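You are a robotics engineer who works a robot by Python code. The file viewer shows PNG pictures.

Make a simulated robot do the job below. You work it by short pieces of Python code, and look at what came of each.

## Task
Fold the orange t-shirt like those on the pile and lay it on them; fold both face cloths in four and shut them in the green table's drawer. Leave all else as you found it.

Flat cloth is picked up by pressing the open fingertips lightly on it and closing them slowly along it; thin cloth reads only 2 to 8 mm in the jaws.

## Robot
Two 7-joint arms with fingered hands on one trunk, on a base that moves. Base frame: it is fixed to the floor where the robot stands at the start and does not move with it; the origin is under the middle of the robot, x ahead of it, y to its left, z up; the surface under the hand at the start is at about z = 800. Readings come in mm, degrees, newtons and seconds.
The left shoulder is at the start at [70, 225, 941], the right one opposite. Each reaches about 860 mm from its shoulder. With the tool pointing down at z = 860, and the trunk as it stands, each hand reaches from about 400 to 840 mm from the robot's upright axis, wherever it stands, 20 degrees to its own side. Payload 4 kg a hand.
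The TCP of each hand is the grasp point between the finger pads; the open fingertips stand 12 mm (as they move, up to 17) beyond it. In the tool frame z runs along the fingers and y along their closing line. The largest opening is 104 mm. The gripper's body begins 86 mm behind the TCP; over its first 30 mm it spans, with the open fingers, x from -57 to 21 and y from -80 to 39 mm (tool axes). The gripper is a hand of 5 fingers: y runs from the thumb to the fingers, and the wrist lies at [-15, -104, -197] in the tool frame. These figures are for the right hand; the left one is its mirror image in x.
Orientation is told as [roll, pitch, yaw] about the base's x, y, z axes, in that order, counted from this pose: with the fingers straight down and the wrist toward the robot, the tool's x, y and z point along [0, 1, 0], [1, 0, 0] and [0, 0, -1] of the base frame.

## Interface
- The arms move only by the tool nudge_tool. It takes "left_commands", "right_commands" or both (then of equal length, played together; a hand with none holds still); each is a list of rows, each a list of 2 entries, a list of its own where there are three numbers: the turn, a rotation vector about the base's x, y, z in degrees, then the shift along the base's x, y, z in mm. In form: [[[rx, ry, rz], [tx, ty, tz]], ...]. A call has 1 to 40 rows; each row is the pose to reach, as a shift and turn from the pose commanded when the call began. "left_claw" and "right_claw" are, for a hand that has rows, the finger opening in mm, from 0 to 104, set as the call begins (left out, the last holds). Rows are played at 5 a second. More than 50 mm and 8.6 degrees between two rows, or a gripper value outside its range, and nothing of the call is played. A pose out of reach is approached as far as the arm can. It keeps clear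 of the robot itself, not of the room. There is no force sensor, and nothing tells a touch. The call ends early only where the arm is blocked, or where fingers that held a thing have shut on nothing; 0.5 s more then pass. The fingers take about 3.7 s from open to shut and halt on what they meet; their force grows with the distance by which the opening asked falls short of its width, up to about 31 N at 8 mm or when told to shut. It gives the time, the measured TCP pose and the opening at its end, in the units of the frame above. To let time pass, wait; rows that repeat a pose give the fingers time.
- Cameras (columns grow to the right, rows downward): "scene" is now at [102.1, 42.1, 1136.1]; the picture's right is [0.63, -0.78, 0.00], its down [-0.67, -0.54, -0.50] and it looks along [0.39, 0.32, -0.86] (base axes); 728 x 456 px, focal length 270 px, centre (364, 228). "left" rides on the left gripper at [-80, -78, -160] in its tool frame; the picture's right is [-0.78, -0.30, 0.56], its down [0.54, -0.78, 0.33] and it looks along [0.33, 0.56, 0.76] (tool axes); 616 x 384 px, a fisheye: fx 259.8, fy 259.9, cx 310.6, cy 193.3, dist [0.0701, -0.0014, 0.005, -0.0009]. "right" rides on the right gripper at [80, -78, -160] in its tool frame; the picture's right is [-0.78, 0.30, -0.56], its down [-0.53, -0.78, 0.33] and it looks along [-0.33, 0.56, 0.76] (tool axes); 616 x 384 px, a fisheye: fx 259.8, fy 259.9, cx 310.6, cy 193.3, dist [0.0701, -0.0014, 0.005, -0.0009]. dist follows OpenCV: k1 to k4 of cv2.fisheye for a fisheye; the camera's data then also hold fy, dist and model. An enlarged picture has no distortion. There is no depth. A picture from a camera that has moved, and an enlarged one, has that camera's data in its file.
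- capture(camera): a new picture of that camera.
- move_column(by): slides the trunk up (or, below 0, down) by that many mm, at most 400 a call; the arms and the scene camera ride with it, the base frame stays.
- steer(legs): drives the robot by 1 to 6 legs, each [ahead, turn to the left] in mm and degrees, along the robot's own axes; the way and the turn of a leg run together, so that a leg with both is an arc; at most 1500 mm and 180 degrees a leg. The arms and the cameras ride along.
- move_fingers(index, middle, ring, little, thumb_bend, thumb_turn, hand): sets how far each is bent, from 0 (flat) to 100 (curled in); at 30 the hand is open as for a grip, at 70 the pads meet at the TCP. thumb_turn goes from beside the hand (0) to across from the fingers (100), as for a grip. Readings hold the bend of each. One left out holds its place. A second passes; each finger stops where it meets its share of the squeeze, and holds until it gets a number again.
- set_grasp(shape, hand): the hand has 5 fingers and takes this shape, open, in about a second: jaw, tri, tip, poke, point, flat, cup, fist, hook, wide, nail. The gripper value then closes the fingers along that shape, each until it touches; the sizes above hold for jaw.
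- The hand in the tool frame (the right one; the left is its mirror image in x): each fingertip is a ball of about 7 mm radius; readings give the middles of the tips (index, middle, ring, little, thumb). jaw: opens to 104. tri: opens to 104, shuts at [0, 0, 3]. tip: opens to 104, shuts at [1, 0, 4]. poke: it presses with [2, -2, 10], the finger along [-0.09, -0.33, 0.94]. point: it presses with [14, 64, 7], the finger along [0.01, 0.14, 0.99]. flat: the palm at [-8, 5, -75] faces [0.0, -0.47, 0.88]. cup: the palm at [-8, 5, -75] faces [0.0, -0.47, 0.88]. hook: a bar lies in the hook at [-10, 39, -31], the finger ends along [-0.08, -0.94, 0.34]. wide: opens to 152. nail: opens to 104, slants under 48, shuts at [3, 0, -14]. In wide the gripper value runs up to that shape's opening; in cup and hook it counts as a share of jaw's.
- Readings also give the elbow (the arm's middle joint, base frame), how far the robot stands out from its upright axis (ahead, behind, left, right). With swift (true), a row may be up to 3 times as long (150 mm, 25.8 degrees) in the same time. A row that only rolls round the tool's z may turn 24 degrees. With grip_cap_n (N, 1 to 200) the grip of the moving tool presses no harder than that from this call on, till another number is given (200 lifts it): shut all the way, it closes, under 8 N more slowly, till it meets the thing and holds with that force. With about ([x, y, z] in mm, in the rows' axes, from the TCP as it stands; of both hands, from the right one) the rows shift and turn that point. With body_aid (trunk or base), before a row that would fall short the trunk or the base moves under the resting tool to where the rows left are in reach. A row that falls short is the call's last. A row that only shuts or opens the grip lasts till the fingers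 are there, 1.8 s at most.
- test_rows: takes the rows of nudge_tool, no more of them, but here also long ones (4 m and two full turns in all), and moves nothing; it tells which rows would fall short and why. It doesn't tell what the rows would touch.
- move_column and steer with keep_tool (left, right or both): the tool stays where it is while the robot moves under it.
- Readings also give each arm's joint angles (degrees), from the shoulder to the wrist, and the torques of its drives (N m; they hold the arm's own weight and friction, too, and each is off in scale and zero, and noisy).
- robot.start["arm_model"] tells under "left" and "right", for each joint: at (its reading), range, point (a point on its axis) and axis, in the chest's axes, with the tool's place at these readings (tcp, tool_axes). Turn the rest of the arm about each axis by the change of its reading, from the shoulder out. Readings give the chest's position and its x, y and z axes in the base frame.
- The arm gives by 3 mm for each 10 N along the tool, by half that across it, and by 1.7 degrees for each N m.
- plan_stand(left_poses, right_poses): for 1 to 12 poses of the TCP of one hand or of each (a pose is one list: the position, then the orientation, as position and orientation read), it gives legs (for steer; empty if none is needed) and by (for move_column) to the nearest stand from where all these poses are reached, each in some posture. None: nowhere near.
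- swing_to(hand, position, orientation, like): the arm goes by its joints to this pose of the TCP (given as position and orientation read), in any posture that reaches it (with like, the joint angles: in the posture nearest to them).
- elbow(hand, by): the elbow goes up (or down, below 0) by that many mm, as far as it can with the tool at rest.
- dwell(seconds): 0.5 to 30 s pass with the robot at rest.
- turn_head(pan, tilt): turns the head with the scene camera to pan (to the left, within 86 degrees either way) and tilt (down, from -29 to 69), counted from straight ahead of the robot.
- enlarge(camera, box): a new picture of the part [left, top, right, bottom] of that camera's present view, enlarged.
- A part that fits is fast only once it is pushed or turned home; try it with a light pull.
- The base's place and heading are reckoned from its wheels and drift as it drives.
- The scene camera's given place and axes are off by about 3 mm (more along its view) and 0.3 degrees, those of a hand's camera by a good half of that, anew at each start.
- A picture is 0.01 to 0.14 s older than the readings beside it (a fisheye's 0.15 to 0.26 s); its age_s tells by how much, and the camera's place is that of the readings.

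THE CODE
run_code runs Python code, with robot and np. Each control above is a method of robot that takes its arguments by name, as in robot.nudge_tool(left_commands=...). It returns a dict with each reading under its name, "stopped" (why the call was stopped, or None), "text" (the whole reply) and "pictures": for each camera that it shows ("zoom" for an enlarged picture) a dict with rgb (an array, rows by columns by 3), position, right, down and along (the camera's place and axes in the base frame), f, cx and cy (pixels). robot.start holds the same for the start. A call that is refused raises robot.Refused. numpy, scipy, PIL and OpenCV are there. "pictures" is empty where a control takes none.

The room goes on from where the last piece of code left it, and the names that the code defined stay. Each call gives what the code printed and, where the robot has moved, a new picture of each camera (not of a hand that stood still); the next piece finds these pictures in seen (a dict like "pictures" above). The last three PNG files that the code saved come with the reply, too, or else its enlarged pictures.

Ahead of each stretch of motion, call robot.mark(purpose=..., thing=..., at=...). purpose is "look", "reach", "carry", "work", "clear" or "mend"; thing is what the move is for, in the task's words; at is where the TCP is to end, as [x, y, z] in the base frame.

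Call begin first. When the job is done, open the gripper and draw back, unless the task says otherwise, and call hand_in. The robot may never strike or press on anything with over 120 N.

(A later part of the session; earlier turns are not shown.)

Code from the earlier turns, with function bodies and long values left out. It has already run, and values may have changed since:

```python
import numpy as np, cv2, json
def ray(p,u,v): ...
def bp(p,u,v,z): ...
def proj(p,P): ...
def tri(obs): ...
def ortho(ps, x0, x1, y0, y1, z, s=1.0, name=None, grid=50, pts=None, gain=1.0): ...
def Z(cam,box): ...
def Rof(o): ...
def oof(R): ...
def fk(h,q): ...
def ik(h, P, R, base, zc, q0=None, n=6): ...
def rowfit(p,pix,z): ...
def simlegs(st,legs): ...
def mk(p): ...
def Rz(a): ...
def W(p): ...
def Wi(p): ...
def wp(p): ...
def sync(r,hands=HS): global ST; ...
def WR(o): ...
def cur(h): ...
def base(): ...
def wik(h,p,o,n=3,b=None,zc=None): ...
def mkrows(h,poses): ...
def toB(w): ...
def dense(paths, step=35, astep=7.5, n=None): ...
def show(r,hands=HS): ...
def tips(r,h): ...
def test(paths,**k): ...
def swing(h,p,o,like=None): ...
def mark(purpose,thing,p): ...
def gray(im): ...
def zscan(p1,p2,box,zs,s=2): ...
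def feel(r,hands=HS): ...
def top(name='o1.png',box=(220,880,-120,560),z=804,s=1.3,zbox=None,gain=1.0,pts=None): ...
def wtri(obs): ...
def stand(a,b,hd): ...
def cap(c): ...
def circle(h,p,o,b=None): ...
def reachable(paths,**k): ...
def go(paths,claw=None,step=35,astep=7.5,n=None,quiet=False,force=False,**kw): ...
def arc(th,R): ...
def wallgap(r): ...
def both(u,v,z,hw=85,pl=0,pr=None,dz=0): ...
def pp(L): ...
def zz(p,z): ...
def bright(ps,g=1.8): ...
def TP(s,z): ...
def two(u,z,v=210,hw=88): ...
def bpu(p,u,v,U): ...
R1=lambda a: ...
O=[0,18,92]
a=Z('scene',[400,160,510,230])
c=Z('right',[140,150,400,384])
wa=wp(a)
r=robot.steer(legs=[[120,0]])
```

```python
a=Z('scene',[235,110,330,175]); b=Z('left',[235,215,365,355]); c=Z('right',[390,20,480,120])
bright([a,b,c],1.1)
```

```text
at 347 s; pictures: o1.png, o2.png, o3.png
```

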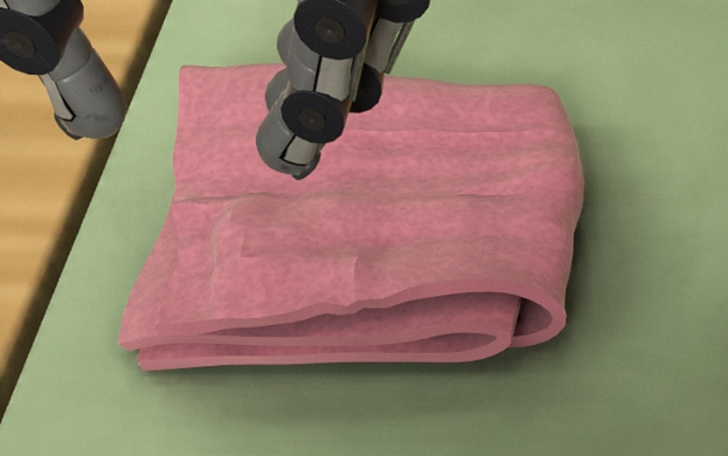

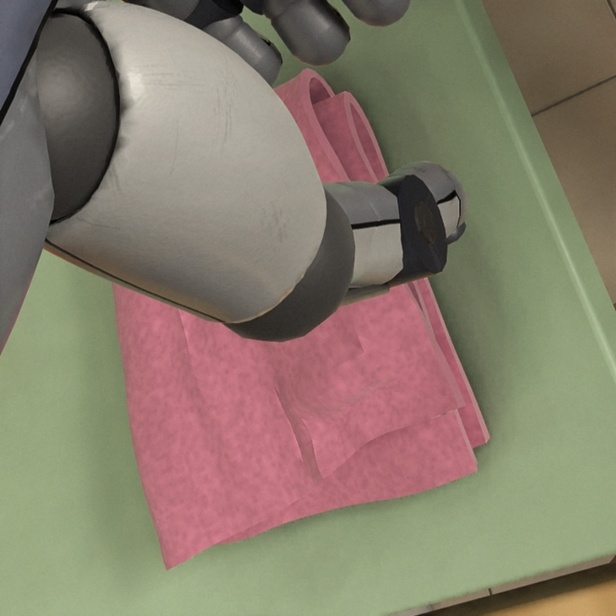

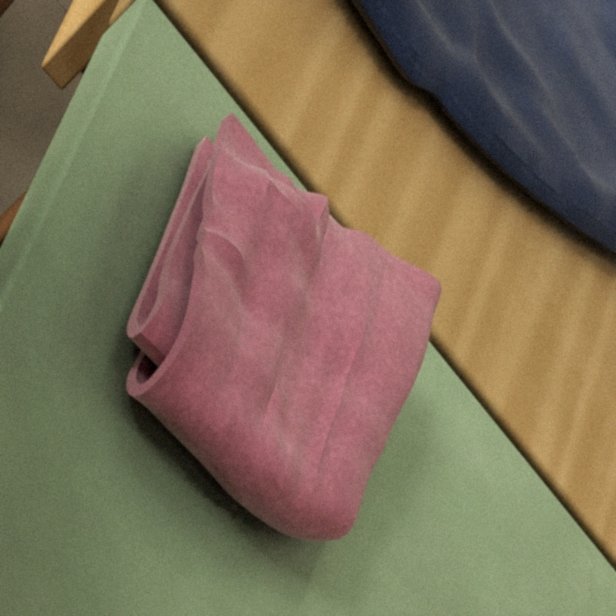

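```python
print('outer fold near', wtri([(a,566,320),(b,306,68),(c,126,386)]))
print('inner fold near', wtri([(a,511,342),(b,347,92),(c,127,331)]))
print('inner top corner', wtri([(a,119,345),(b,477,470),(c,231,113)]))
print('inner bot corner', wtri([(a,139,367),(b,489,441),(c,205,138)]))
print('far left', wtri([(a,181,67),(b,167,569),(c,441,287)]))
print('far right', wtri([(a,552,90),(c,338,537)]))
print('crest near', wtri([(a,490,281),(c,178,345)]))
wa=wp(a); wc=wp(c)
for z in (810,815,820): print(z,[R1(bp(wa,*px,z))[:2] for px in [(583,200),(575,135)]],[R1(bp(wc,*px,z))[:2] for px in [(200,460),(260,520)]])
top('o1.png',box=(200,460,280,540),z=818,s=2.5)
```

```text
outer fold near ([280.0, 338.0, 808.9], [4.4, 4.1, 4.5])
inner fold near ([267.6, 353.6, 810.8], [4.4, 3.3, 2.9])
inner top corner ([268.8, 480.2, 808.8], [4.9, 4.0, 1.3])
inner bot corner ([267.3, 475.1, 799.7], [5.8, 4.4, 2.3])
far left ([382.7, 479.5, 830.4], [6.6, 4.6, 2.7])
far right ([399.7, 362.6, 809.9], [3.0, 3.0])
crest near ([291.0, 366.9, 812.1], [3.6, 3.6])
810 [array([341.9, 344.7]), array([378.2, 352.2])] [array([317.3, 331.6]), array([354.2, 332.8])]
815 [array([335.3, 343.1]), array([371.1, 350.5])] [array([313.4, 325. ]), array([349.6, 326.1])]
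820 [array([328.6, 341.5]), array([364. , 348.8])] [array([309.5, 318.4]), array([345.1, 319.5])]
at 347 s; pictures: o1.png
```

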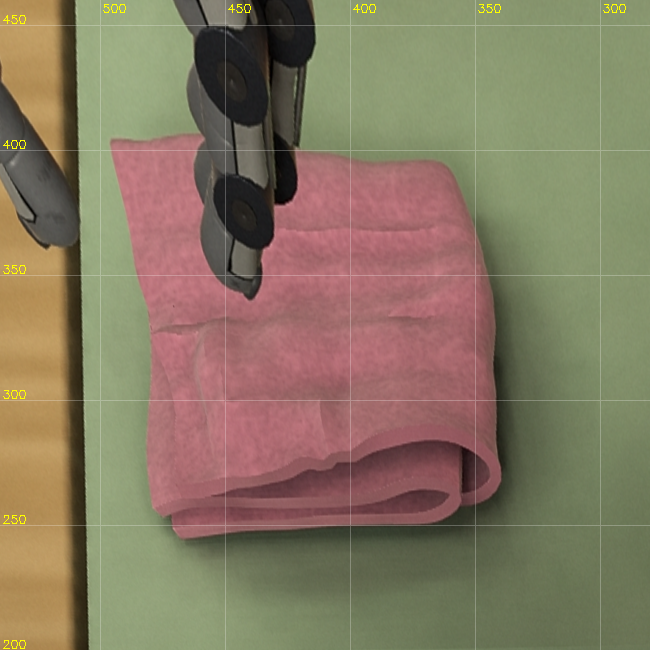

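```python
OG=[0,18,-90]
mark('reach','pink face cloth',[328,351,823])
P=[([300,360,900],[0,16,-89]),([328,350,852],OG)]
print(reachable({'left':P+[([328,351,822.5],OG),([328,372,817],[0,32,-90])]})[1][:200])
r=go({'left':P},claw=46)
print(tips(r,'left'))
a=Z('scene',[235,110,345,185]); b=Z('left',[225,150,425,350])
bright([a,b],1.1)
```

```text
every row is in reach
left fingertips at the last pose, as now bent (base frame): [[231.0, 419.0, 803.0], [248.0, 423.0, 803.0], [264.0, 424.0, 806.0], [281.0, 420.0, 815.0], [228.0, 457.0, 827.0]]
t 348.5 stopped None chest z 1017.4
  left [327.2 349.8 852.4] [  0.2  18.  -90. ] err [-0.8 -0.2  0.4] w 43.6 q [85, 14, -62, 45, 84, -96, -61] elb [ 63. 503. 999.]
[[320.8 322.7 838.6]
 [338.3 322.5 838.7]
 [353.7 320.6 843.4]
 [369.7 315.3 854.3]
 [326.8 380.  858.9]]
at 348 s; pictures: scene, left, o1.png, o2.png
```

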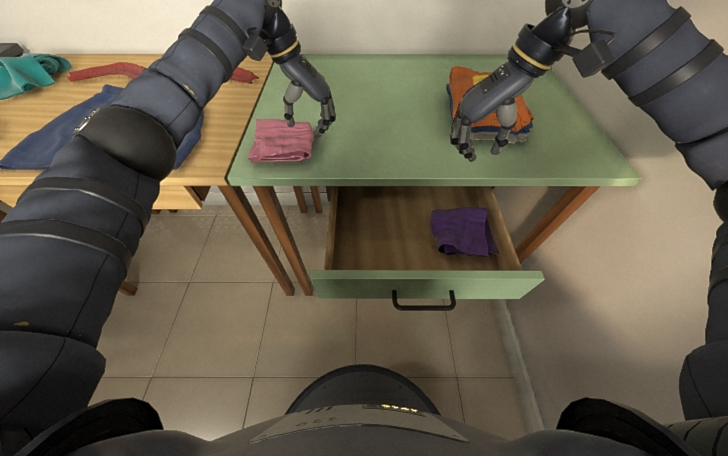

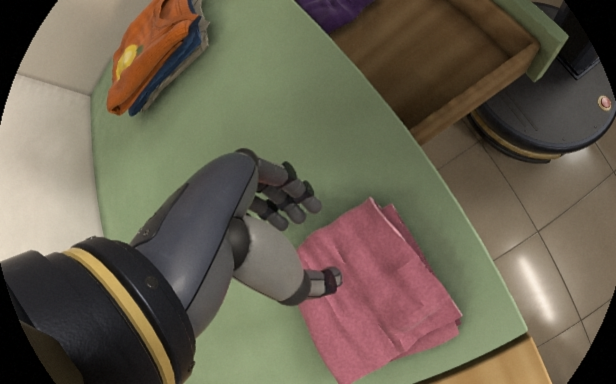

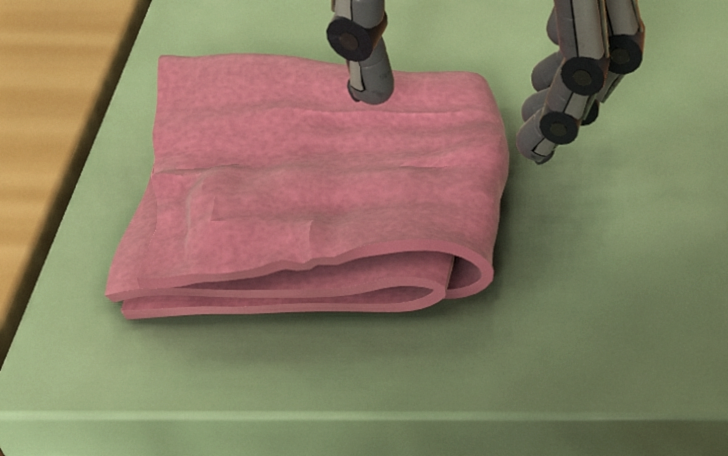

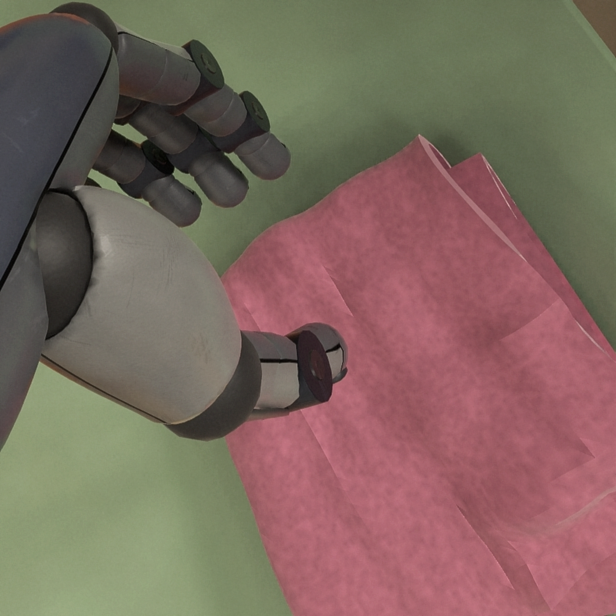

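```python
wb=wp(b)
for z in (812,818): print(z,[R1(bp(wb,*px,z))[:2] for px in [(419,136),(350,180),(290,218),(250,243),(224,275),(483,155)]])
def closepath(vt=381,zf=809.0,u=328):
    P=[]
    for w,p in [(38,19.5),(32.5,21.5),(27,23.5),(21.5,26),(16,28.5),(11,31),(8,33)]:
        h=w/2+7.5; s,c_=np.sin(np.radians(p)),np.cos(np.radians(p))
        P.append(([u,round(vt-h*c_-3*s,1),round(zf+h*s+4*c_,1)],[0,p,-90]))
    return P
print(closepath())
import inspect
print(go.__doc__)
```

```text
812 [array([283.4, 336.5]), array([310.2, 336.8]), array([335.3, 336.9]), array([353. , 336.9]), array([367.8, 341.7]), array([270.1, 351.7])]
818 [array([282.4, 337.6]), array([308.5, 337.8]), array([332.8, 338. ]), array([350.1, 338. ]), array([364.4, 342.6]), array([269.4, 352.3])]
[([328, np.float64(355.0), np.float64(821.6)], [0, 19.5, -90]), ([328, np.float64(357.8), np.float64(821.4)], [0, 21.5, -90]), ([328, np.float64(360.5), np.float64(821.0)], [0, 23.5, -90]), ([328, np.float64(363.3), np.float64(820.6)], [0, 26, -90]), ([328, np.float64(365.9), np.float64(819.9)], [0, 28.5, -90]), ([328, np.float64(368.3), np.float64(819.1)], [0, 31, -90]), ([328, np.float64(369.7), np.float64(818.6)], [0, 33, -90])]
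None
at 348 s; pictures: none, as the robot has not moved
```

```python
mark('reach','pink face cloth',[328,370,818.6])
r=go({'left':[([328,351,822.3],OG)]},step=15)
print(tips(r,'left'))
P=closepath()
r=go({'left':P+[P[-1]]},claw=0)
print(tips(r,'left'))
a=Z('scene',[235,110,345,185]); b=Z('left',[225,150,425,350]); c=Z('right',[380,20,490,130])
bright([a,b,c],1.1)
```

```text
t 349.4 stopped None chest z 1017.4
  left [326.7 351.  822.4] [  0.3  18.  -90. ] err [-1.3 -0.   0.1] w 43.6 q [82, 14, -62, 46, 83, -94, -62] elb [ 59. 507. 982.]
[[320.3 323.8 808.6]
 [337.8 323.7 808.7]
 [353.2 321.7 813.5]
 [369.1 316.5 824.4]
 [326.3 381.1 828.9]]
t 351.5 stopped None chest z 1017.3
  left [326.7 369.7 819.7] [  0.2  33.2 -89.9] err [-1.3 -0.   1.1] w 0.0 q [85, 10, -69, 44, 75, -98, -60] elb [ 65. 484. 995.]
[[321.8 368.9 813.2]
 [339.2 370.3 813.3]
 [353.6 369.4 819. ]
 [368.8 360.7 828. ]
 [328.  388.3 825.8]]
at 352 s; pictures: scene, left, o1.png, o2.png, o3.png
```

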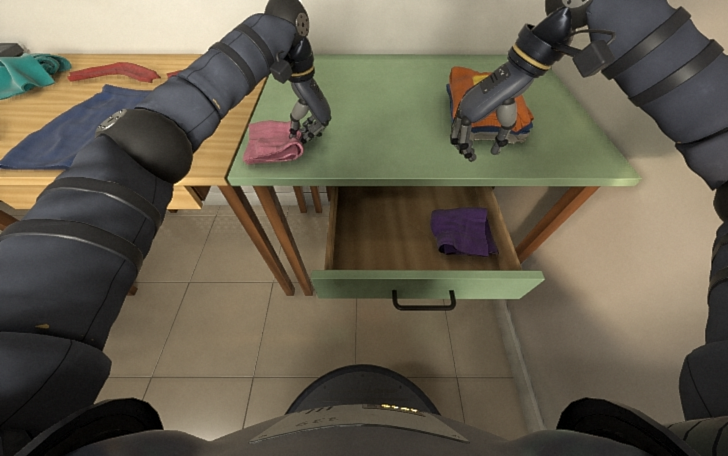

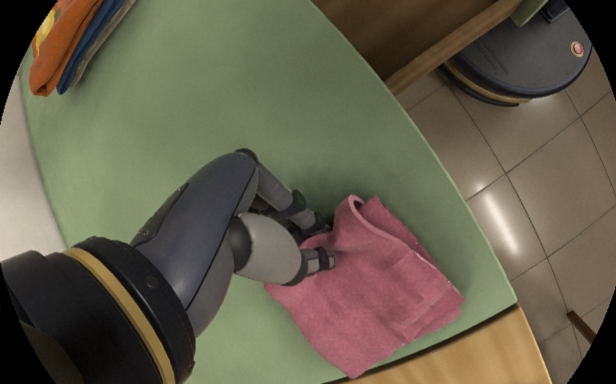

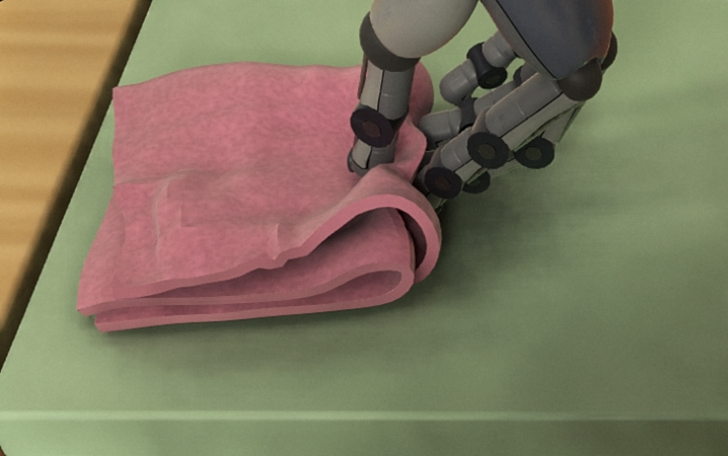

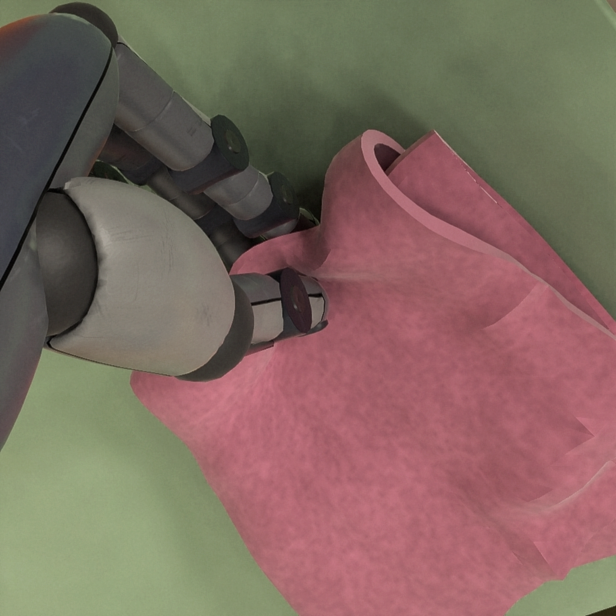

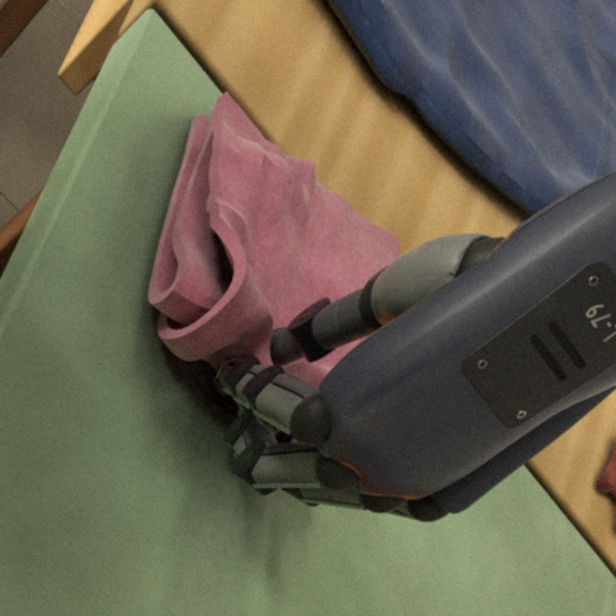

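```python
O=[0,30,-90]
mark('carry','pink face cloth',[140,345,925])
r=go({'left':[([326,372,870],O),([315,380,930],O),([290,380,965],O),([205,365,965],O),([140,345,925],O)]},step=28)
print(tips(r,'left'))
a=Z('scene',[215,110,355,250]); b=Z('left',[225,150,455,370]); c=Z('right',[230,0,400,130])
bright([a,b,c],1.2)
```

```text
t 355.1 stopped None chest z 1017.5
  left [138.7 345.1 926. ] [ -0.   30.  -89.9] err [-1.3  0.1  1. ] w 0.0 q [98, 33, -77, 99, 102, -99, -22] elb [  20.  603. 1062.]
[[132.1 342.9 919.6]
 [147.8 342.2 919.2]
 [165.8 345.9 924.6]
 [181.8 337.8 934.7]
 [138.5 358.9 927.9]]
at 355 s; pictures: scene, left, o1.png, o2.png, o3.png
```

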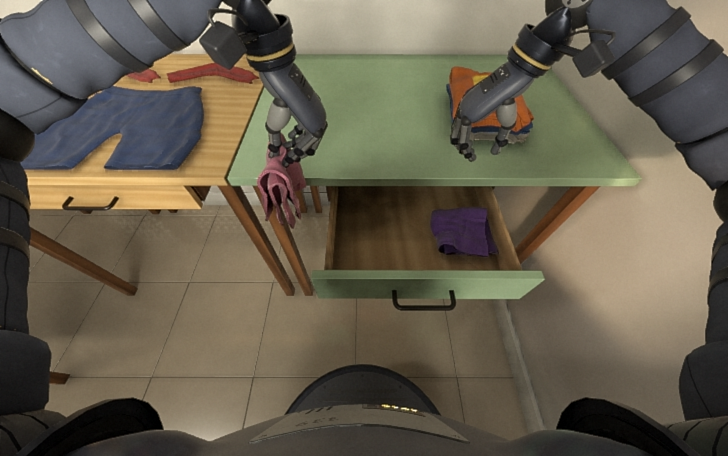

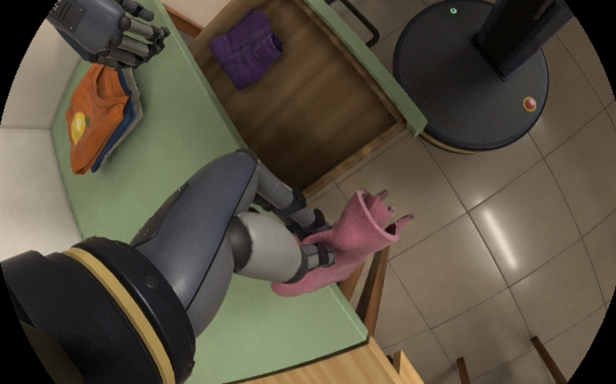

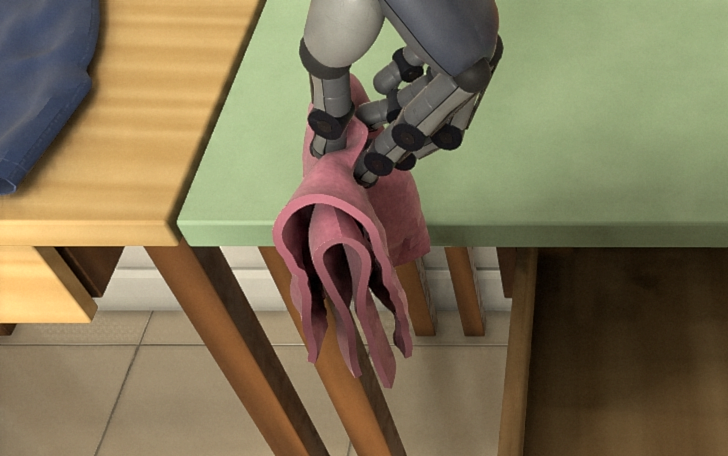

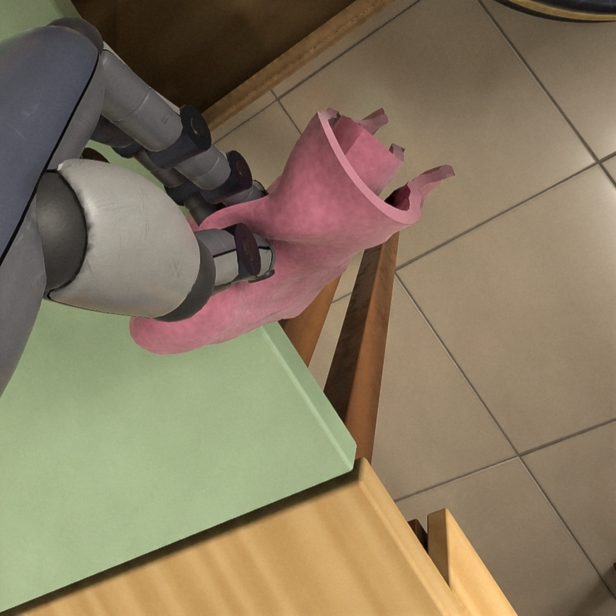

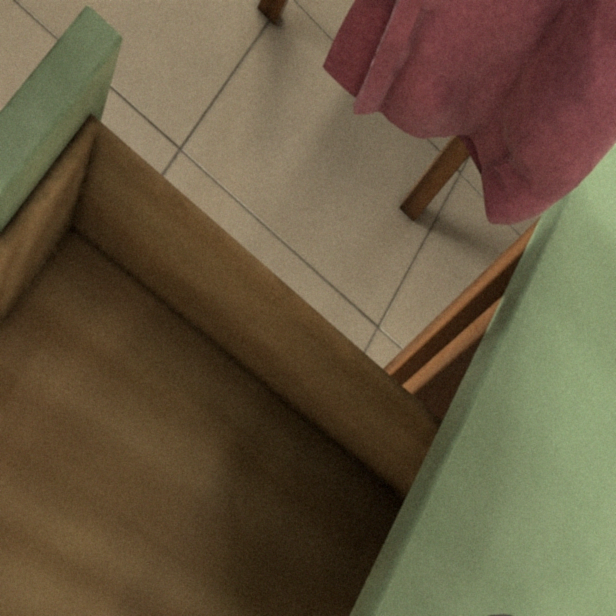

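```python
wa=wp(a); wc=wp(c)
print('wall', [R1(bp(wa,*px,742))[:2] for px in [(513,255),(536,255),(499,450),(524,450)]], [R1(bp(wc,*px,742))[:2] for px in [(92,115),(385,372)]])
print('floor', [R1(bp(wc,*px,685))[:2] for px in [(73,230),(402,500)]])
print('inner right', wtri([(a,388,387),(b,381,110),(c,324,66)]))
print('outer right', wtri([(a,408,356),(c,358,112)]))
print('outer left', wtri([(a,313,361),(b,452,172)]))
print('far right', wtri([(a,429,250),(c,492,222)]))
P=[([127,330,885],O),([126,322,856],O),([126,268,840],O),([126,218,816],[0,32,-90]),([126,186,784],[0,33,-90]),([126,160,752],[0,33,-90]),([126,144,730],[0,33,-90]),([126,140,716],[0,33,-90])]
print(reachable({'left':P})[1][:300])
```

```text
wall [array([243.2, 301.3]), array([243.5, 284.4]), array([ 76.8, 294.7]), array([ 77.1, 279. ])] [array([ 14.8, 290. ]), array([190.4, 292.9])]
floor [array([ 23.1, 279.2]), array([252.3, 281.1])]
inner right ([88.3, 349.4, 794.4], [5.6, 5.5, 1.5])
outer right ([110.2, 346.7, 792.7], [1.1, 1.1])
outer left ([76.1, 384.0, 834.5], [1.0, 1.0])
far right ([186.7, 343.5, 804.9], [0.4, 0.4])
every row is in reach
left fingertips at the last pose, as now bent (base frame): [[83.0, 161.0, 710.0], [99.0, 164.0, 709.0], [116.0, 171.0, 716.0], [133.0, 166.0, 726.0], [86.0, 178.0, 720.0]]
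at 356 s; pictures: scene
```

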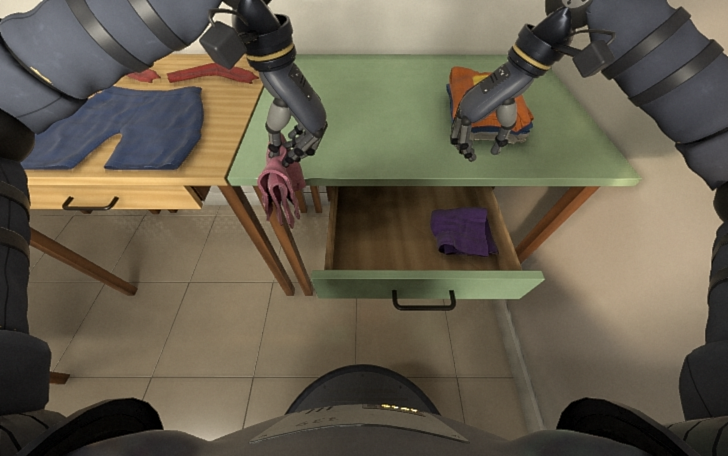

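```python
Rp=[(np.array([193,2,898])+(np.array([165,-60,915])-np.array([193,2,898]))*min(1,(i+1)/4),[0,18,88]) for i in range(len(P))]
print(circle('right',[165,-60,915],[0,18,88]))
mark('carry','pink face cloth',[126,140,716])
r=go({'left':P,'right':Rp},step=22)
print(wallgap(r)); print(tips(r,'left'))
a=Z('scene',[315,170,465,290]); b=Z('left',[225,150,475,384])
bright([a,b],1.7)
```

```text
(454, 226, 90)
t 360.5 stopped None chest z 1018.7
  left [124.6 139.9 716.8] [  0.1  33.1 -90.2] err [-1.4 -0.1  0.8] w 0.0 q [81, 0, -94, 80, 83, -81, -10] elb [ 65. 420. 968.]
  right [164.  -60.2 915.6] [ 0.  18.2 88. ] err [-1.  -0.2  0.6] w 22.0 q [84, 55, -61, 97, 103, -101, -42] elb [ -45. -272. 1007.]
108.0
[[118.  138.1 710.2]
 [133.7 137.4 709.8]
 [151.8 140.7 715.5]
 [167.7 132.  725.2]
 [124.6 153.6 719.4]]
at 360 s; pictures: scene, right, left, o1.png, o2.png
```

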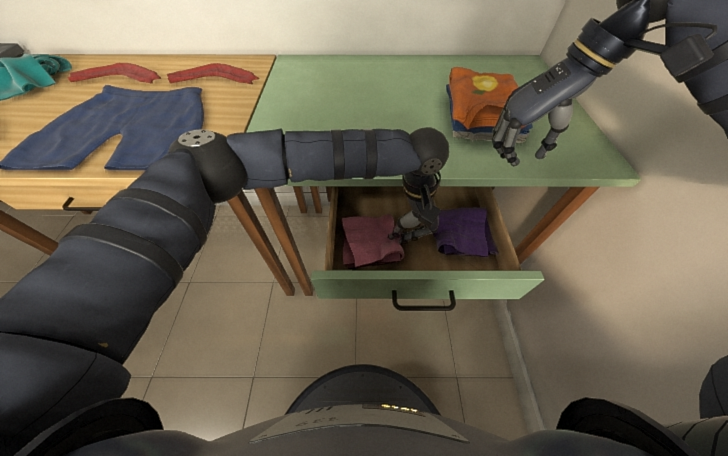

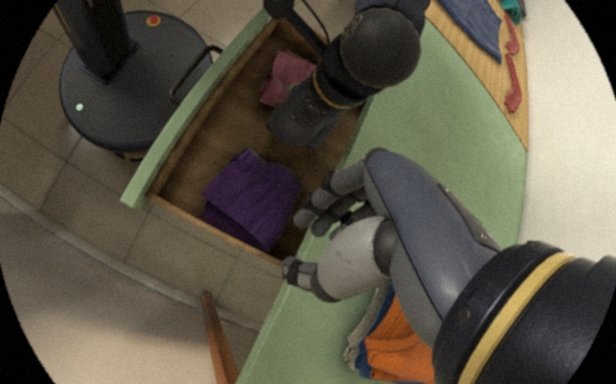

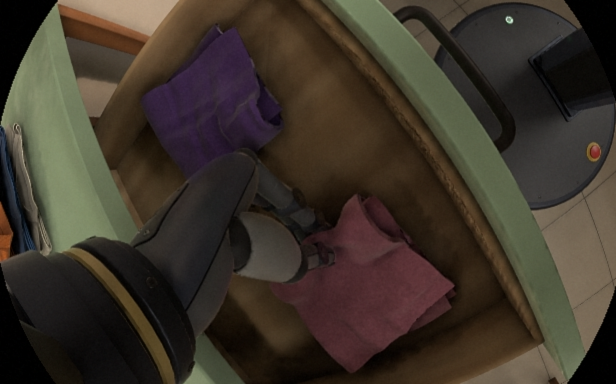

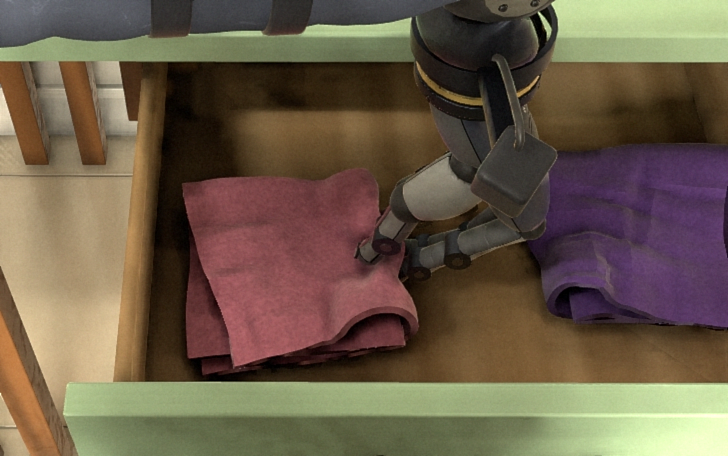

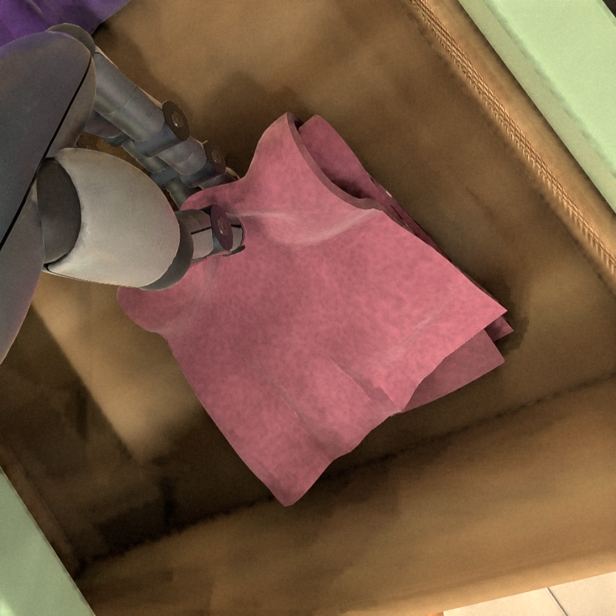

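```python
O=[0,33,-90]
r=go({'left':[([126,139,710],O)]},n=1)
mark('clear','pink face cloth',[122,108,770])
r=go({'left':[([126,139,710],O)]},claw=26,n=1)
print(tips(r,'left'))
r=go({'left':[([126,119,718],O),([122,108,770],[0,30,-90])]},step=14)
a=Z('scene',[325,175,515,295]); b=Z('left',[235,150,475,384])
bright([a,b],1.8)
```

```text
t 361.1 stopped None chest z 1018.7
  left [124.9 138.5 710.4] [  0.   33.1 -90.3] err [-1.1 -0.5  0.4] w 0.0 q [81, -1, -94, 79, 82, -81, -11] elb [ 64. 418. 965.]
t 362.4 stopped None chest z 1018.7
  left [125.1 139.  710.5] [  0.   33.1 -90.3] err [-0.9 -0.   0.5] w 27.7 q [81, -1, -94, 79, 82, -81, -11] elb [ 64. 418. 965.]
[[119.5 123.8 695.6]
 [136.1 124.3 695.7]
 [151.9 121.  698.6]
 [166.7 113.  707.7]
 [126.3 157.8 719.2]]
t 364.0 stopped None chest z 1018.7
  left [120.8 107.6 771.2] [  0.2  30.2 -90.2] err [-1.2 -0.4  1.2] w 27.0 q [85, -4, -88, 79, 85, -84, -9] elb [ 66. 401. 990.]
at 364 s; pictures: scene, left, o1.png, o2.png
```

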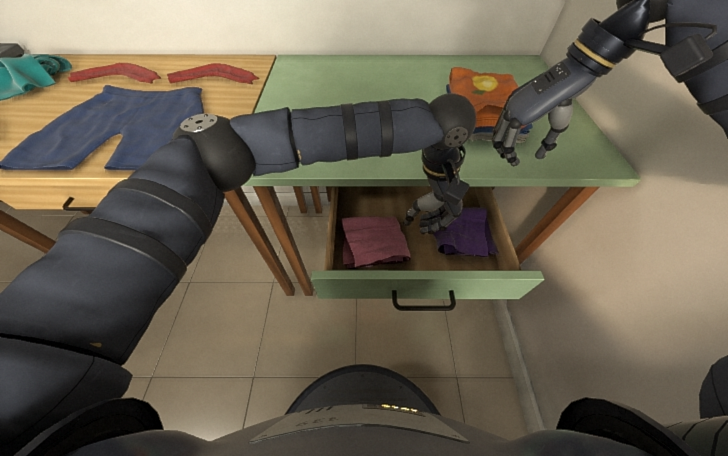

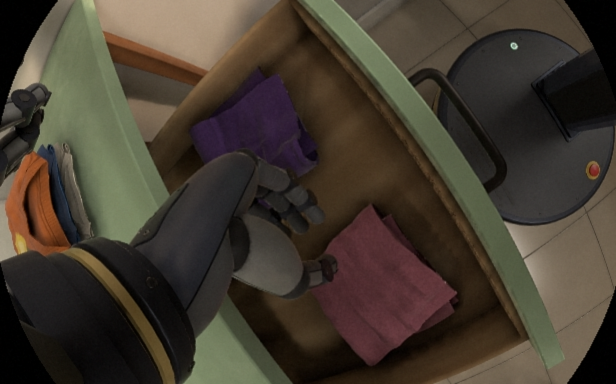

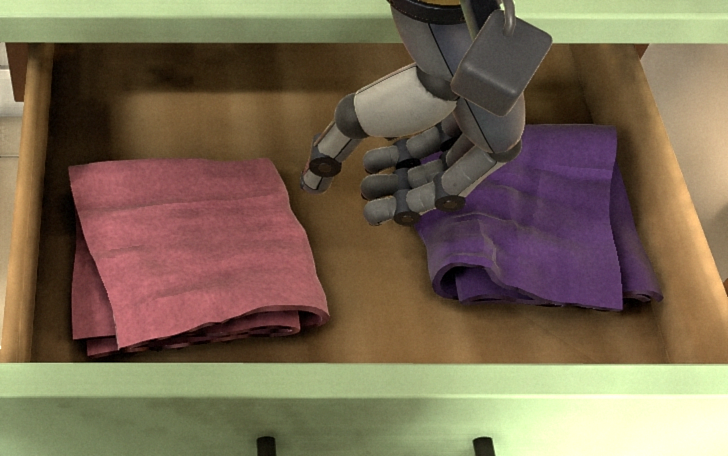

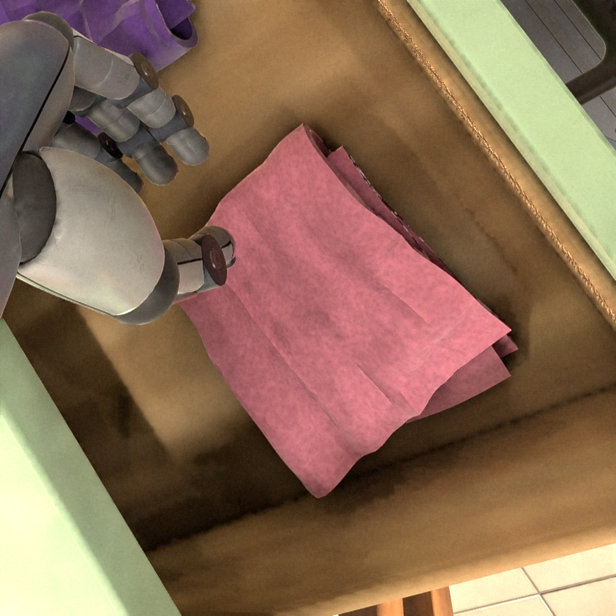

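```python
print('top', wtri([(a,119,349),(b,512,330)]))
print('inner', wtri([(a,73,338),(b,511,375)]))
print('inner2', wtri([(a,88,355),(b,518,349)]))
print('far left', wtri([(a,69,166),(b,321,497)]))
print('fold near', wtri([(a,329,317),(b,304,124)]))
print('far right', R1(bp(wp(a),271,158,703)))
s=Z('scene',[300,255,560,325])
bright([s],1.3)
for p,o in [([-75,104,735],[0,-62,0]),([-60,104,735],[0,-20,0]),([-60,104,735],[0,0,0]),([-30,104,750],[0,0,-90]),([-20,180,750],[0,0,-90]),([-20,200,750],[0,20,-90]),([-20,104,750],[0,30,-90])]:
    try: print(p,o,wik('left',p,o))
    except Exception as e: print(p,o,e)
```

```text
top ([58.5, 235.3, 697.2], [0.5, 0.5])
inner ([71.9, 262.8, 682.4], [1.1, 1.1])
inner2 ([62.4, 253.8, 680.5], [0.8, 0.8])
far left ([179.5, 271.3, 705.9], [1.1, 1.1])
fold near ([85.9, 112.7, 688.2], [1.7, 1.7])
far right [192.1 144.6 703. ]
[-75, 104, 735] [0, -62, 0] ([-19, 1, -81, 104, -116, -75, 83], 0.0, [-364.0, 421.0, 705.0])
[-60, 104, 735] [0, -20, 0] ([-20, -13, -76, 122, -72, -87, 43], 0.0, [-362.0, 343.0, 718.0])
[-60, 104, 735] [0, 0, 0] ([-14, -23, -68, 123, -57, -104, 31], 0.0, [-324.0, 291.0, 728.0])
[-30, 104, 750] [0, 0, -90] ([64, 15, -82, 123, 61, -67, 13], 0.0, [30.0, 509.0, 881.0])
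[-20, 180, 750] [0, 0, -90] ([50, 27, -67, 130, 64, -77, -1], 0.0, [-26.0, 572.0, 831.0])
[-20, 200, 750] [0, 20, -90] ([72, 20, -84, 125, 73, -83, 12], 0.0, [39.0, 535.0, 925.0])
[-20, 104, 750] [0, 30, -90] ([75, -4, -87, 104, 75, -91, 15], 0.1, [57.0, 399.0, 936.0])
at 364 s; pictures: o1.png
```

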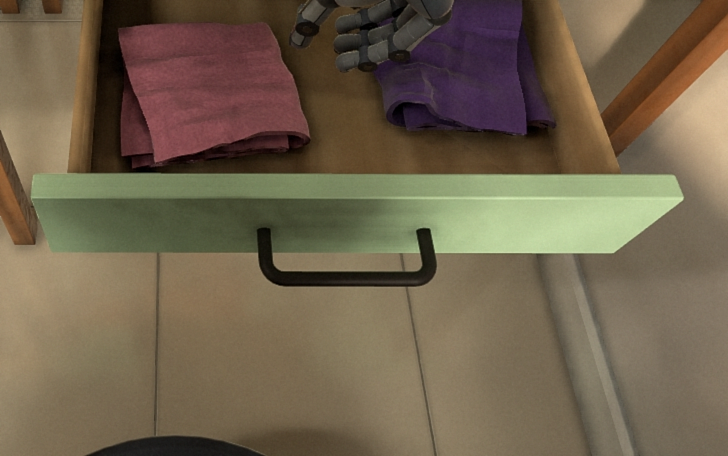

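```python
mark('clear','pink face cloth',[105,125,860])
r=go({'left':[([116,120,828],[0,18,-78]),([105,125,860],[0,-8,-45])]},claw={'left':0})
s1=Z('scene',[325,175,515,295])
mark('reach','drawer',[-65,122,860])
r=robot.steer(legs=[[-170,0]]); sync(r); show(r); print(r['robot x, y, heading'], wallgap(r))
s=Z('scene',[300,140,530,290])
bright([s1,s],1.7)
```

```text
t 366.3 stopped None chest z 1016.1
  left [104.2 125.2 861.4] [ -0.1  -8.4 -44.9] err [-0.8  0.2  1.4] w 0.0 q [84, 20, -80, 121, 52, -74, 57] elb [ 53. 534. 988.]
t 368.0 stopped None chest z 1016.1
  left [-65.8 121.8 861.6] [  0.   -8.3 -44.8] err [0. 0. 0.] w 0.0 q [84, 19, -80, 121, 52, -74, 57] elb [-117.  530.  988.]
  right [ -4.9 -62.5 916.2] [-0.1 18.2 88.2] err [0. 0. 0.] w 22.0 q [84, 55, -61, 97, 103, -101, -42] elb [-212. -275. 1006.]
[-527.7, 85.1, 14.7] 105.0
at 368 s; pictures: scene, right, left, o1.png, o2.png
```

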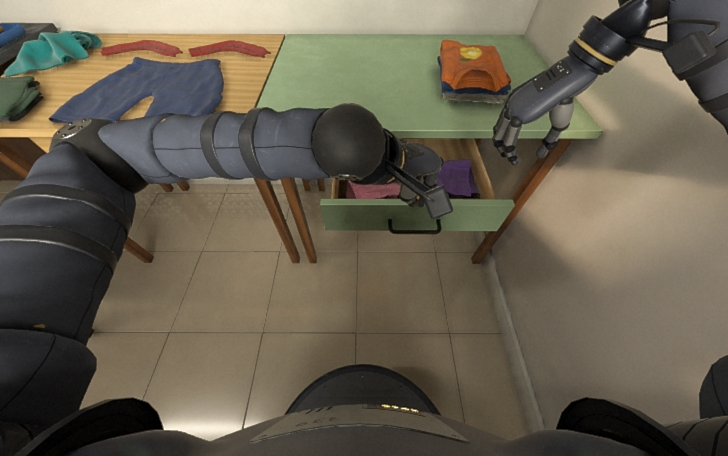

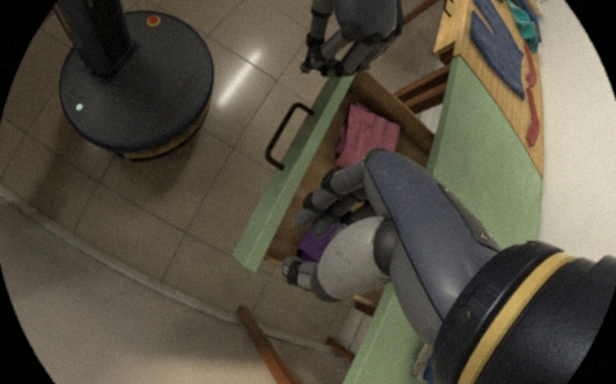

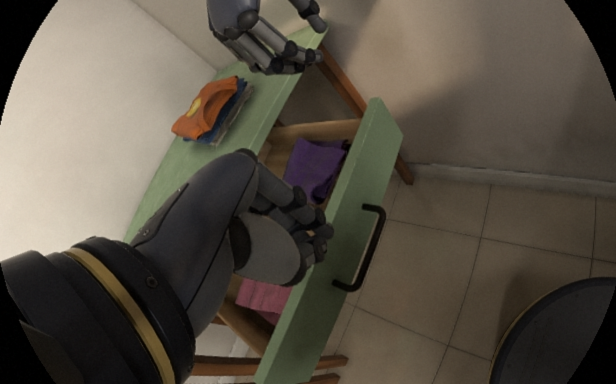

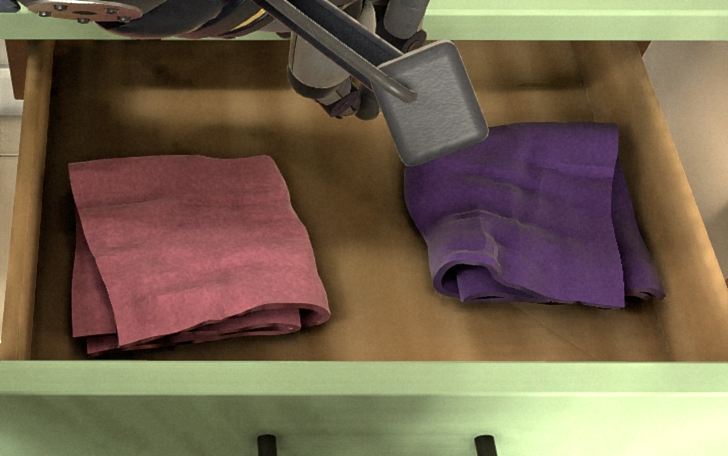

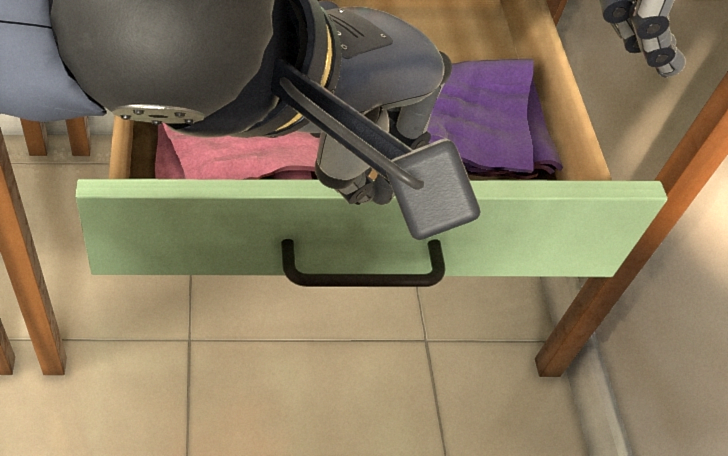

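```python
b=Z('left',[300,185,420,305]); bright([b],2.0)
wsn=wp(s); wb=wp(b)
print([R1(bp(wsn,*px,722.5)) for px in [(300,280),(428,280),(288,245),(434,246)]])
print('front top', R1(bp(wsn,76,198,766)), R1(bp(wsn,666,198,766)))
OP=[0,-43,0]
Pa=[([-72,104,795],[0,-33,-12]),([-72,90,709],OP)]
print(reachable({'left':Pa+[([186,94,709],OP)]})[1][:400])
```

```text
[array([-37.4, 150.3, 722.5]), array([-35. ,  57.2, 722.5]), array([ -5.9, 158.1, 722.5]), array([ -4. ,  48.8, 722.5])]
front top [-5.000e-01  3.124e+02  7.660e+02] [  10.5 -108.2  766. ]
every row is in reach
left fingertips at the last pose, as now bent (base frame): [[167.0, 128.0, 708.0], [161.0, 145.0, 708.0], [158.0, 161.0, 711.0], [147.0, 174.0, 721.0], [157.0, 134.0, 706.0]]
at 368 s; pictures: scene, o1.png
```

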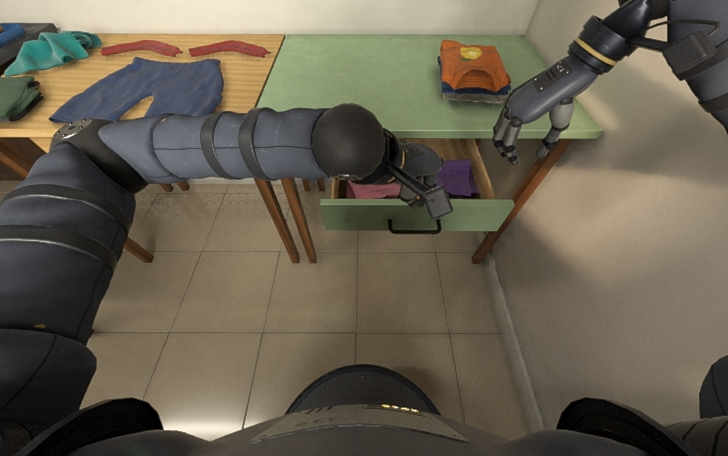

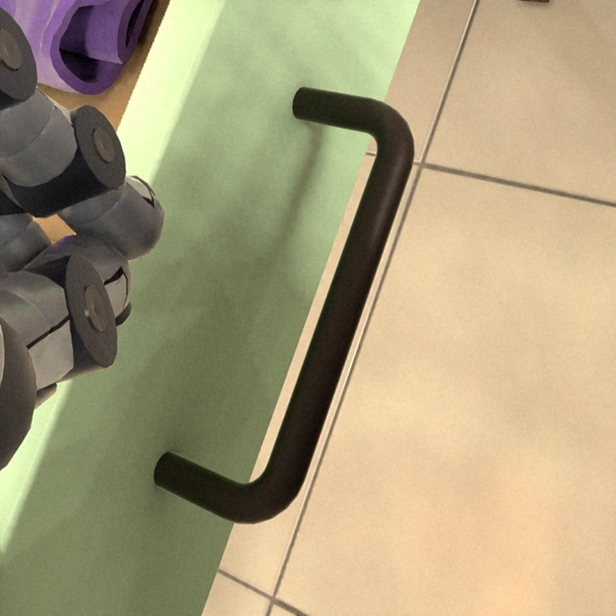

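```python
print([R1(bp(wb,*px,722.5)) for px in [(342,325),(300,104),(162,470)]])
mark('reach','drawer',[-66,90,709])
r=go({'left':[([-72,104,795],[0,-33,-12]),([-72,90,730],OP),([-66,90,709],OP)]},step=30)
print(tips(r,'left'))
mark('work','drawer',[160,94.5,709])
r=go({'left':[([-48,90.4,709],OP),([160,94.5,709],OP)]},step=18)
print(tips(r,'left'))
s=Z('scene',[310,110,510,210]); b=Z('left',[240,130,440,330]); bright([s,b],1.6)
```

```text
[array([-35. ,  99.6, 722.5]), array([  1.5,  43.2, 722.5]), array([-1.000e-01,  1.520e+02,  7.225e+02])]
t 370.5 stopped None chest z 1017.0
  left [-65.2  90.4 708.3] [  0.2 -43.1  -0. ] err [ 0.8  0.4 -0.7] w 0.0 q [52, -4, -107, 103, -29, -111, 97] elb [-177.  398.  809.]
[[-59.5  83.2 707.2]
 [-60.9 101.4 707.1]
 [-61.7 117.4 709.9]
 [-68.7 131.8 721.8]
 [-67.8  91.3 705. ]]
t 373.6 stopped None chest z 1016.1
  left [157.4  93.4 710.3] [  0.3 -43.2  -0.1] err [-2.6 -1.1  1.3] w 0.0 q [58, -4, -90, 69, -24, -73, 96] elb [-154.  397.  841.]
[[162.7  87.7 710.3]
 [156.5 104.7 708.1]
 [160.9 120.4 712. ]
 [153.8 134.9 723.8]
 [154.1  93.9 705.5]]
at 374 s; pictures: scene, left, o1.png, o2.png
```

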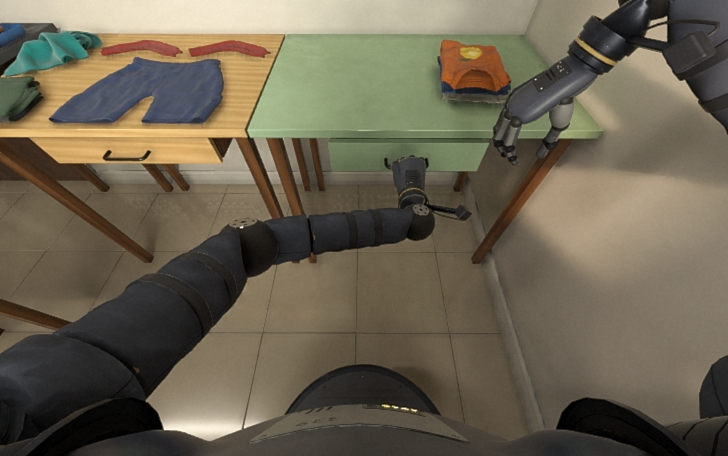

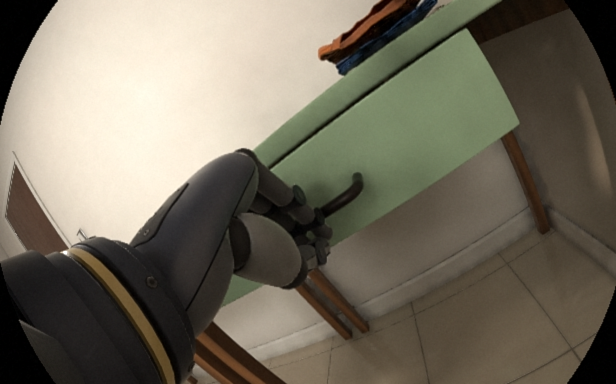

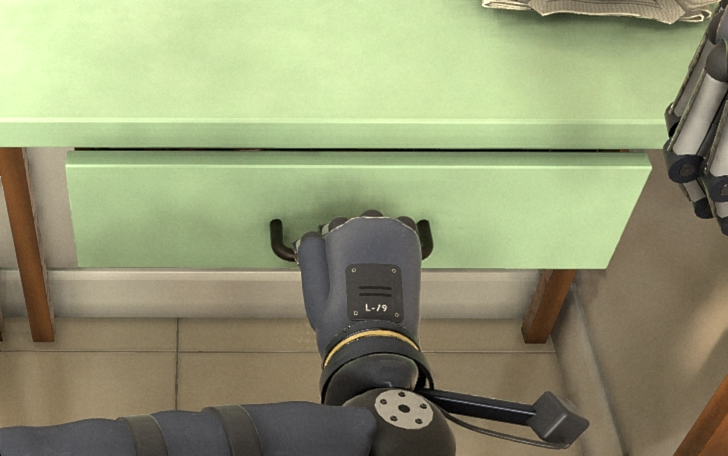

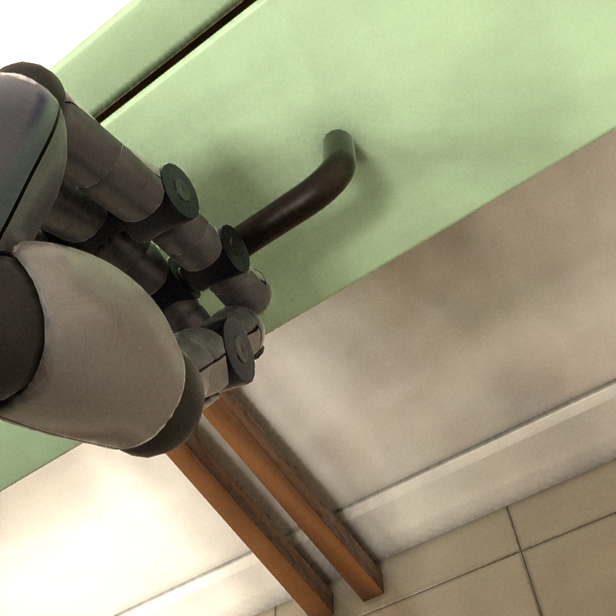

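```python
print('post', wtri([(s,423,225),(b,338,141)]))
wsn=wp(s)
print('front top edge', R1(bp(wsn,66,166,766)), R1(bp(wsn,651,168,766)), 'table edge top', R1(bp(wsn,66,120,801)), R1(bp(wsn,651,122,801)))
print('bottom', R1(bp(wsn,77,267,671)), R1(bp(wsn,606,269,671)))
print(R1(bp(wp(b),338,141,722.5)))
```

```text
post ([209.6, 50.7, 720.3], [2.3, 2.3])
front top edge [210.5 317.  766. ] [ 219.2 -102.9  766. ] table edge top [214.9 313.6 801. ] [223.1 -90.7 801. ]
bottom [208.3 318.3 671. ] [ 216.9 -102.5  671. ]
[206.5  48.2 722.5]
at 374 s; pictures: none, as the robot has not moved
```

```python
mark('work','drawer',[189,95,709])
r=go({'left':[([178,95,709],OP),([185,95,709],OP),([189,95,709],OP)]},step=9)
print(tips(r,'left'))
s=Z('scene',[310,110,510,210]); b=Z('left',[240,130,440,330]); bright([s,b],1.6)
```

```text
t 375.1 stopped None chest z 1016.1
  left [185.8  94.  710.3] [  0.3 -43.3  -0.1] err [-3.2 -1.   1.3] w 0.0 q [59, -6, -89, 62, -23, -68, 97] elb [-151.  385.  847.]
[[191.1  88.3 710.3]
 [184.8 105.3 708.1]
 [189.3 121.  712. ]
 [182.2 135.4 723.8]
 [182.5  94.5 705.4]]
at 375 s; pictures: scene, left, o1.png, o2.png
```

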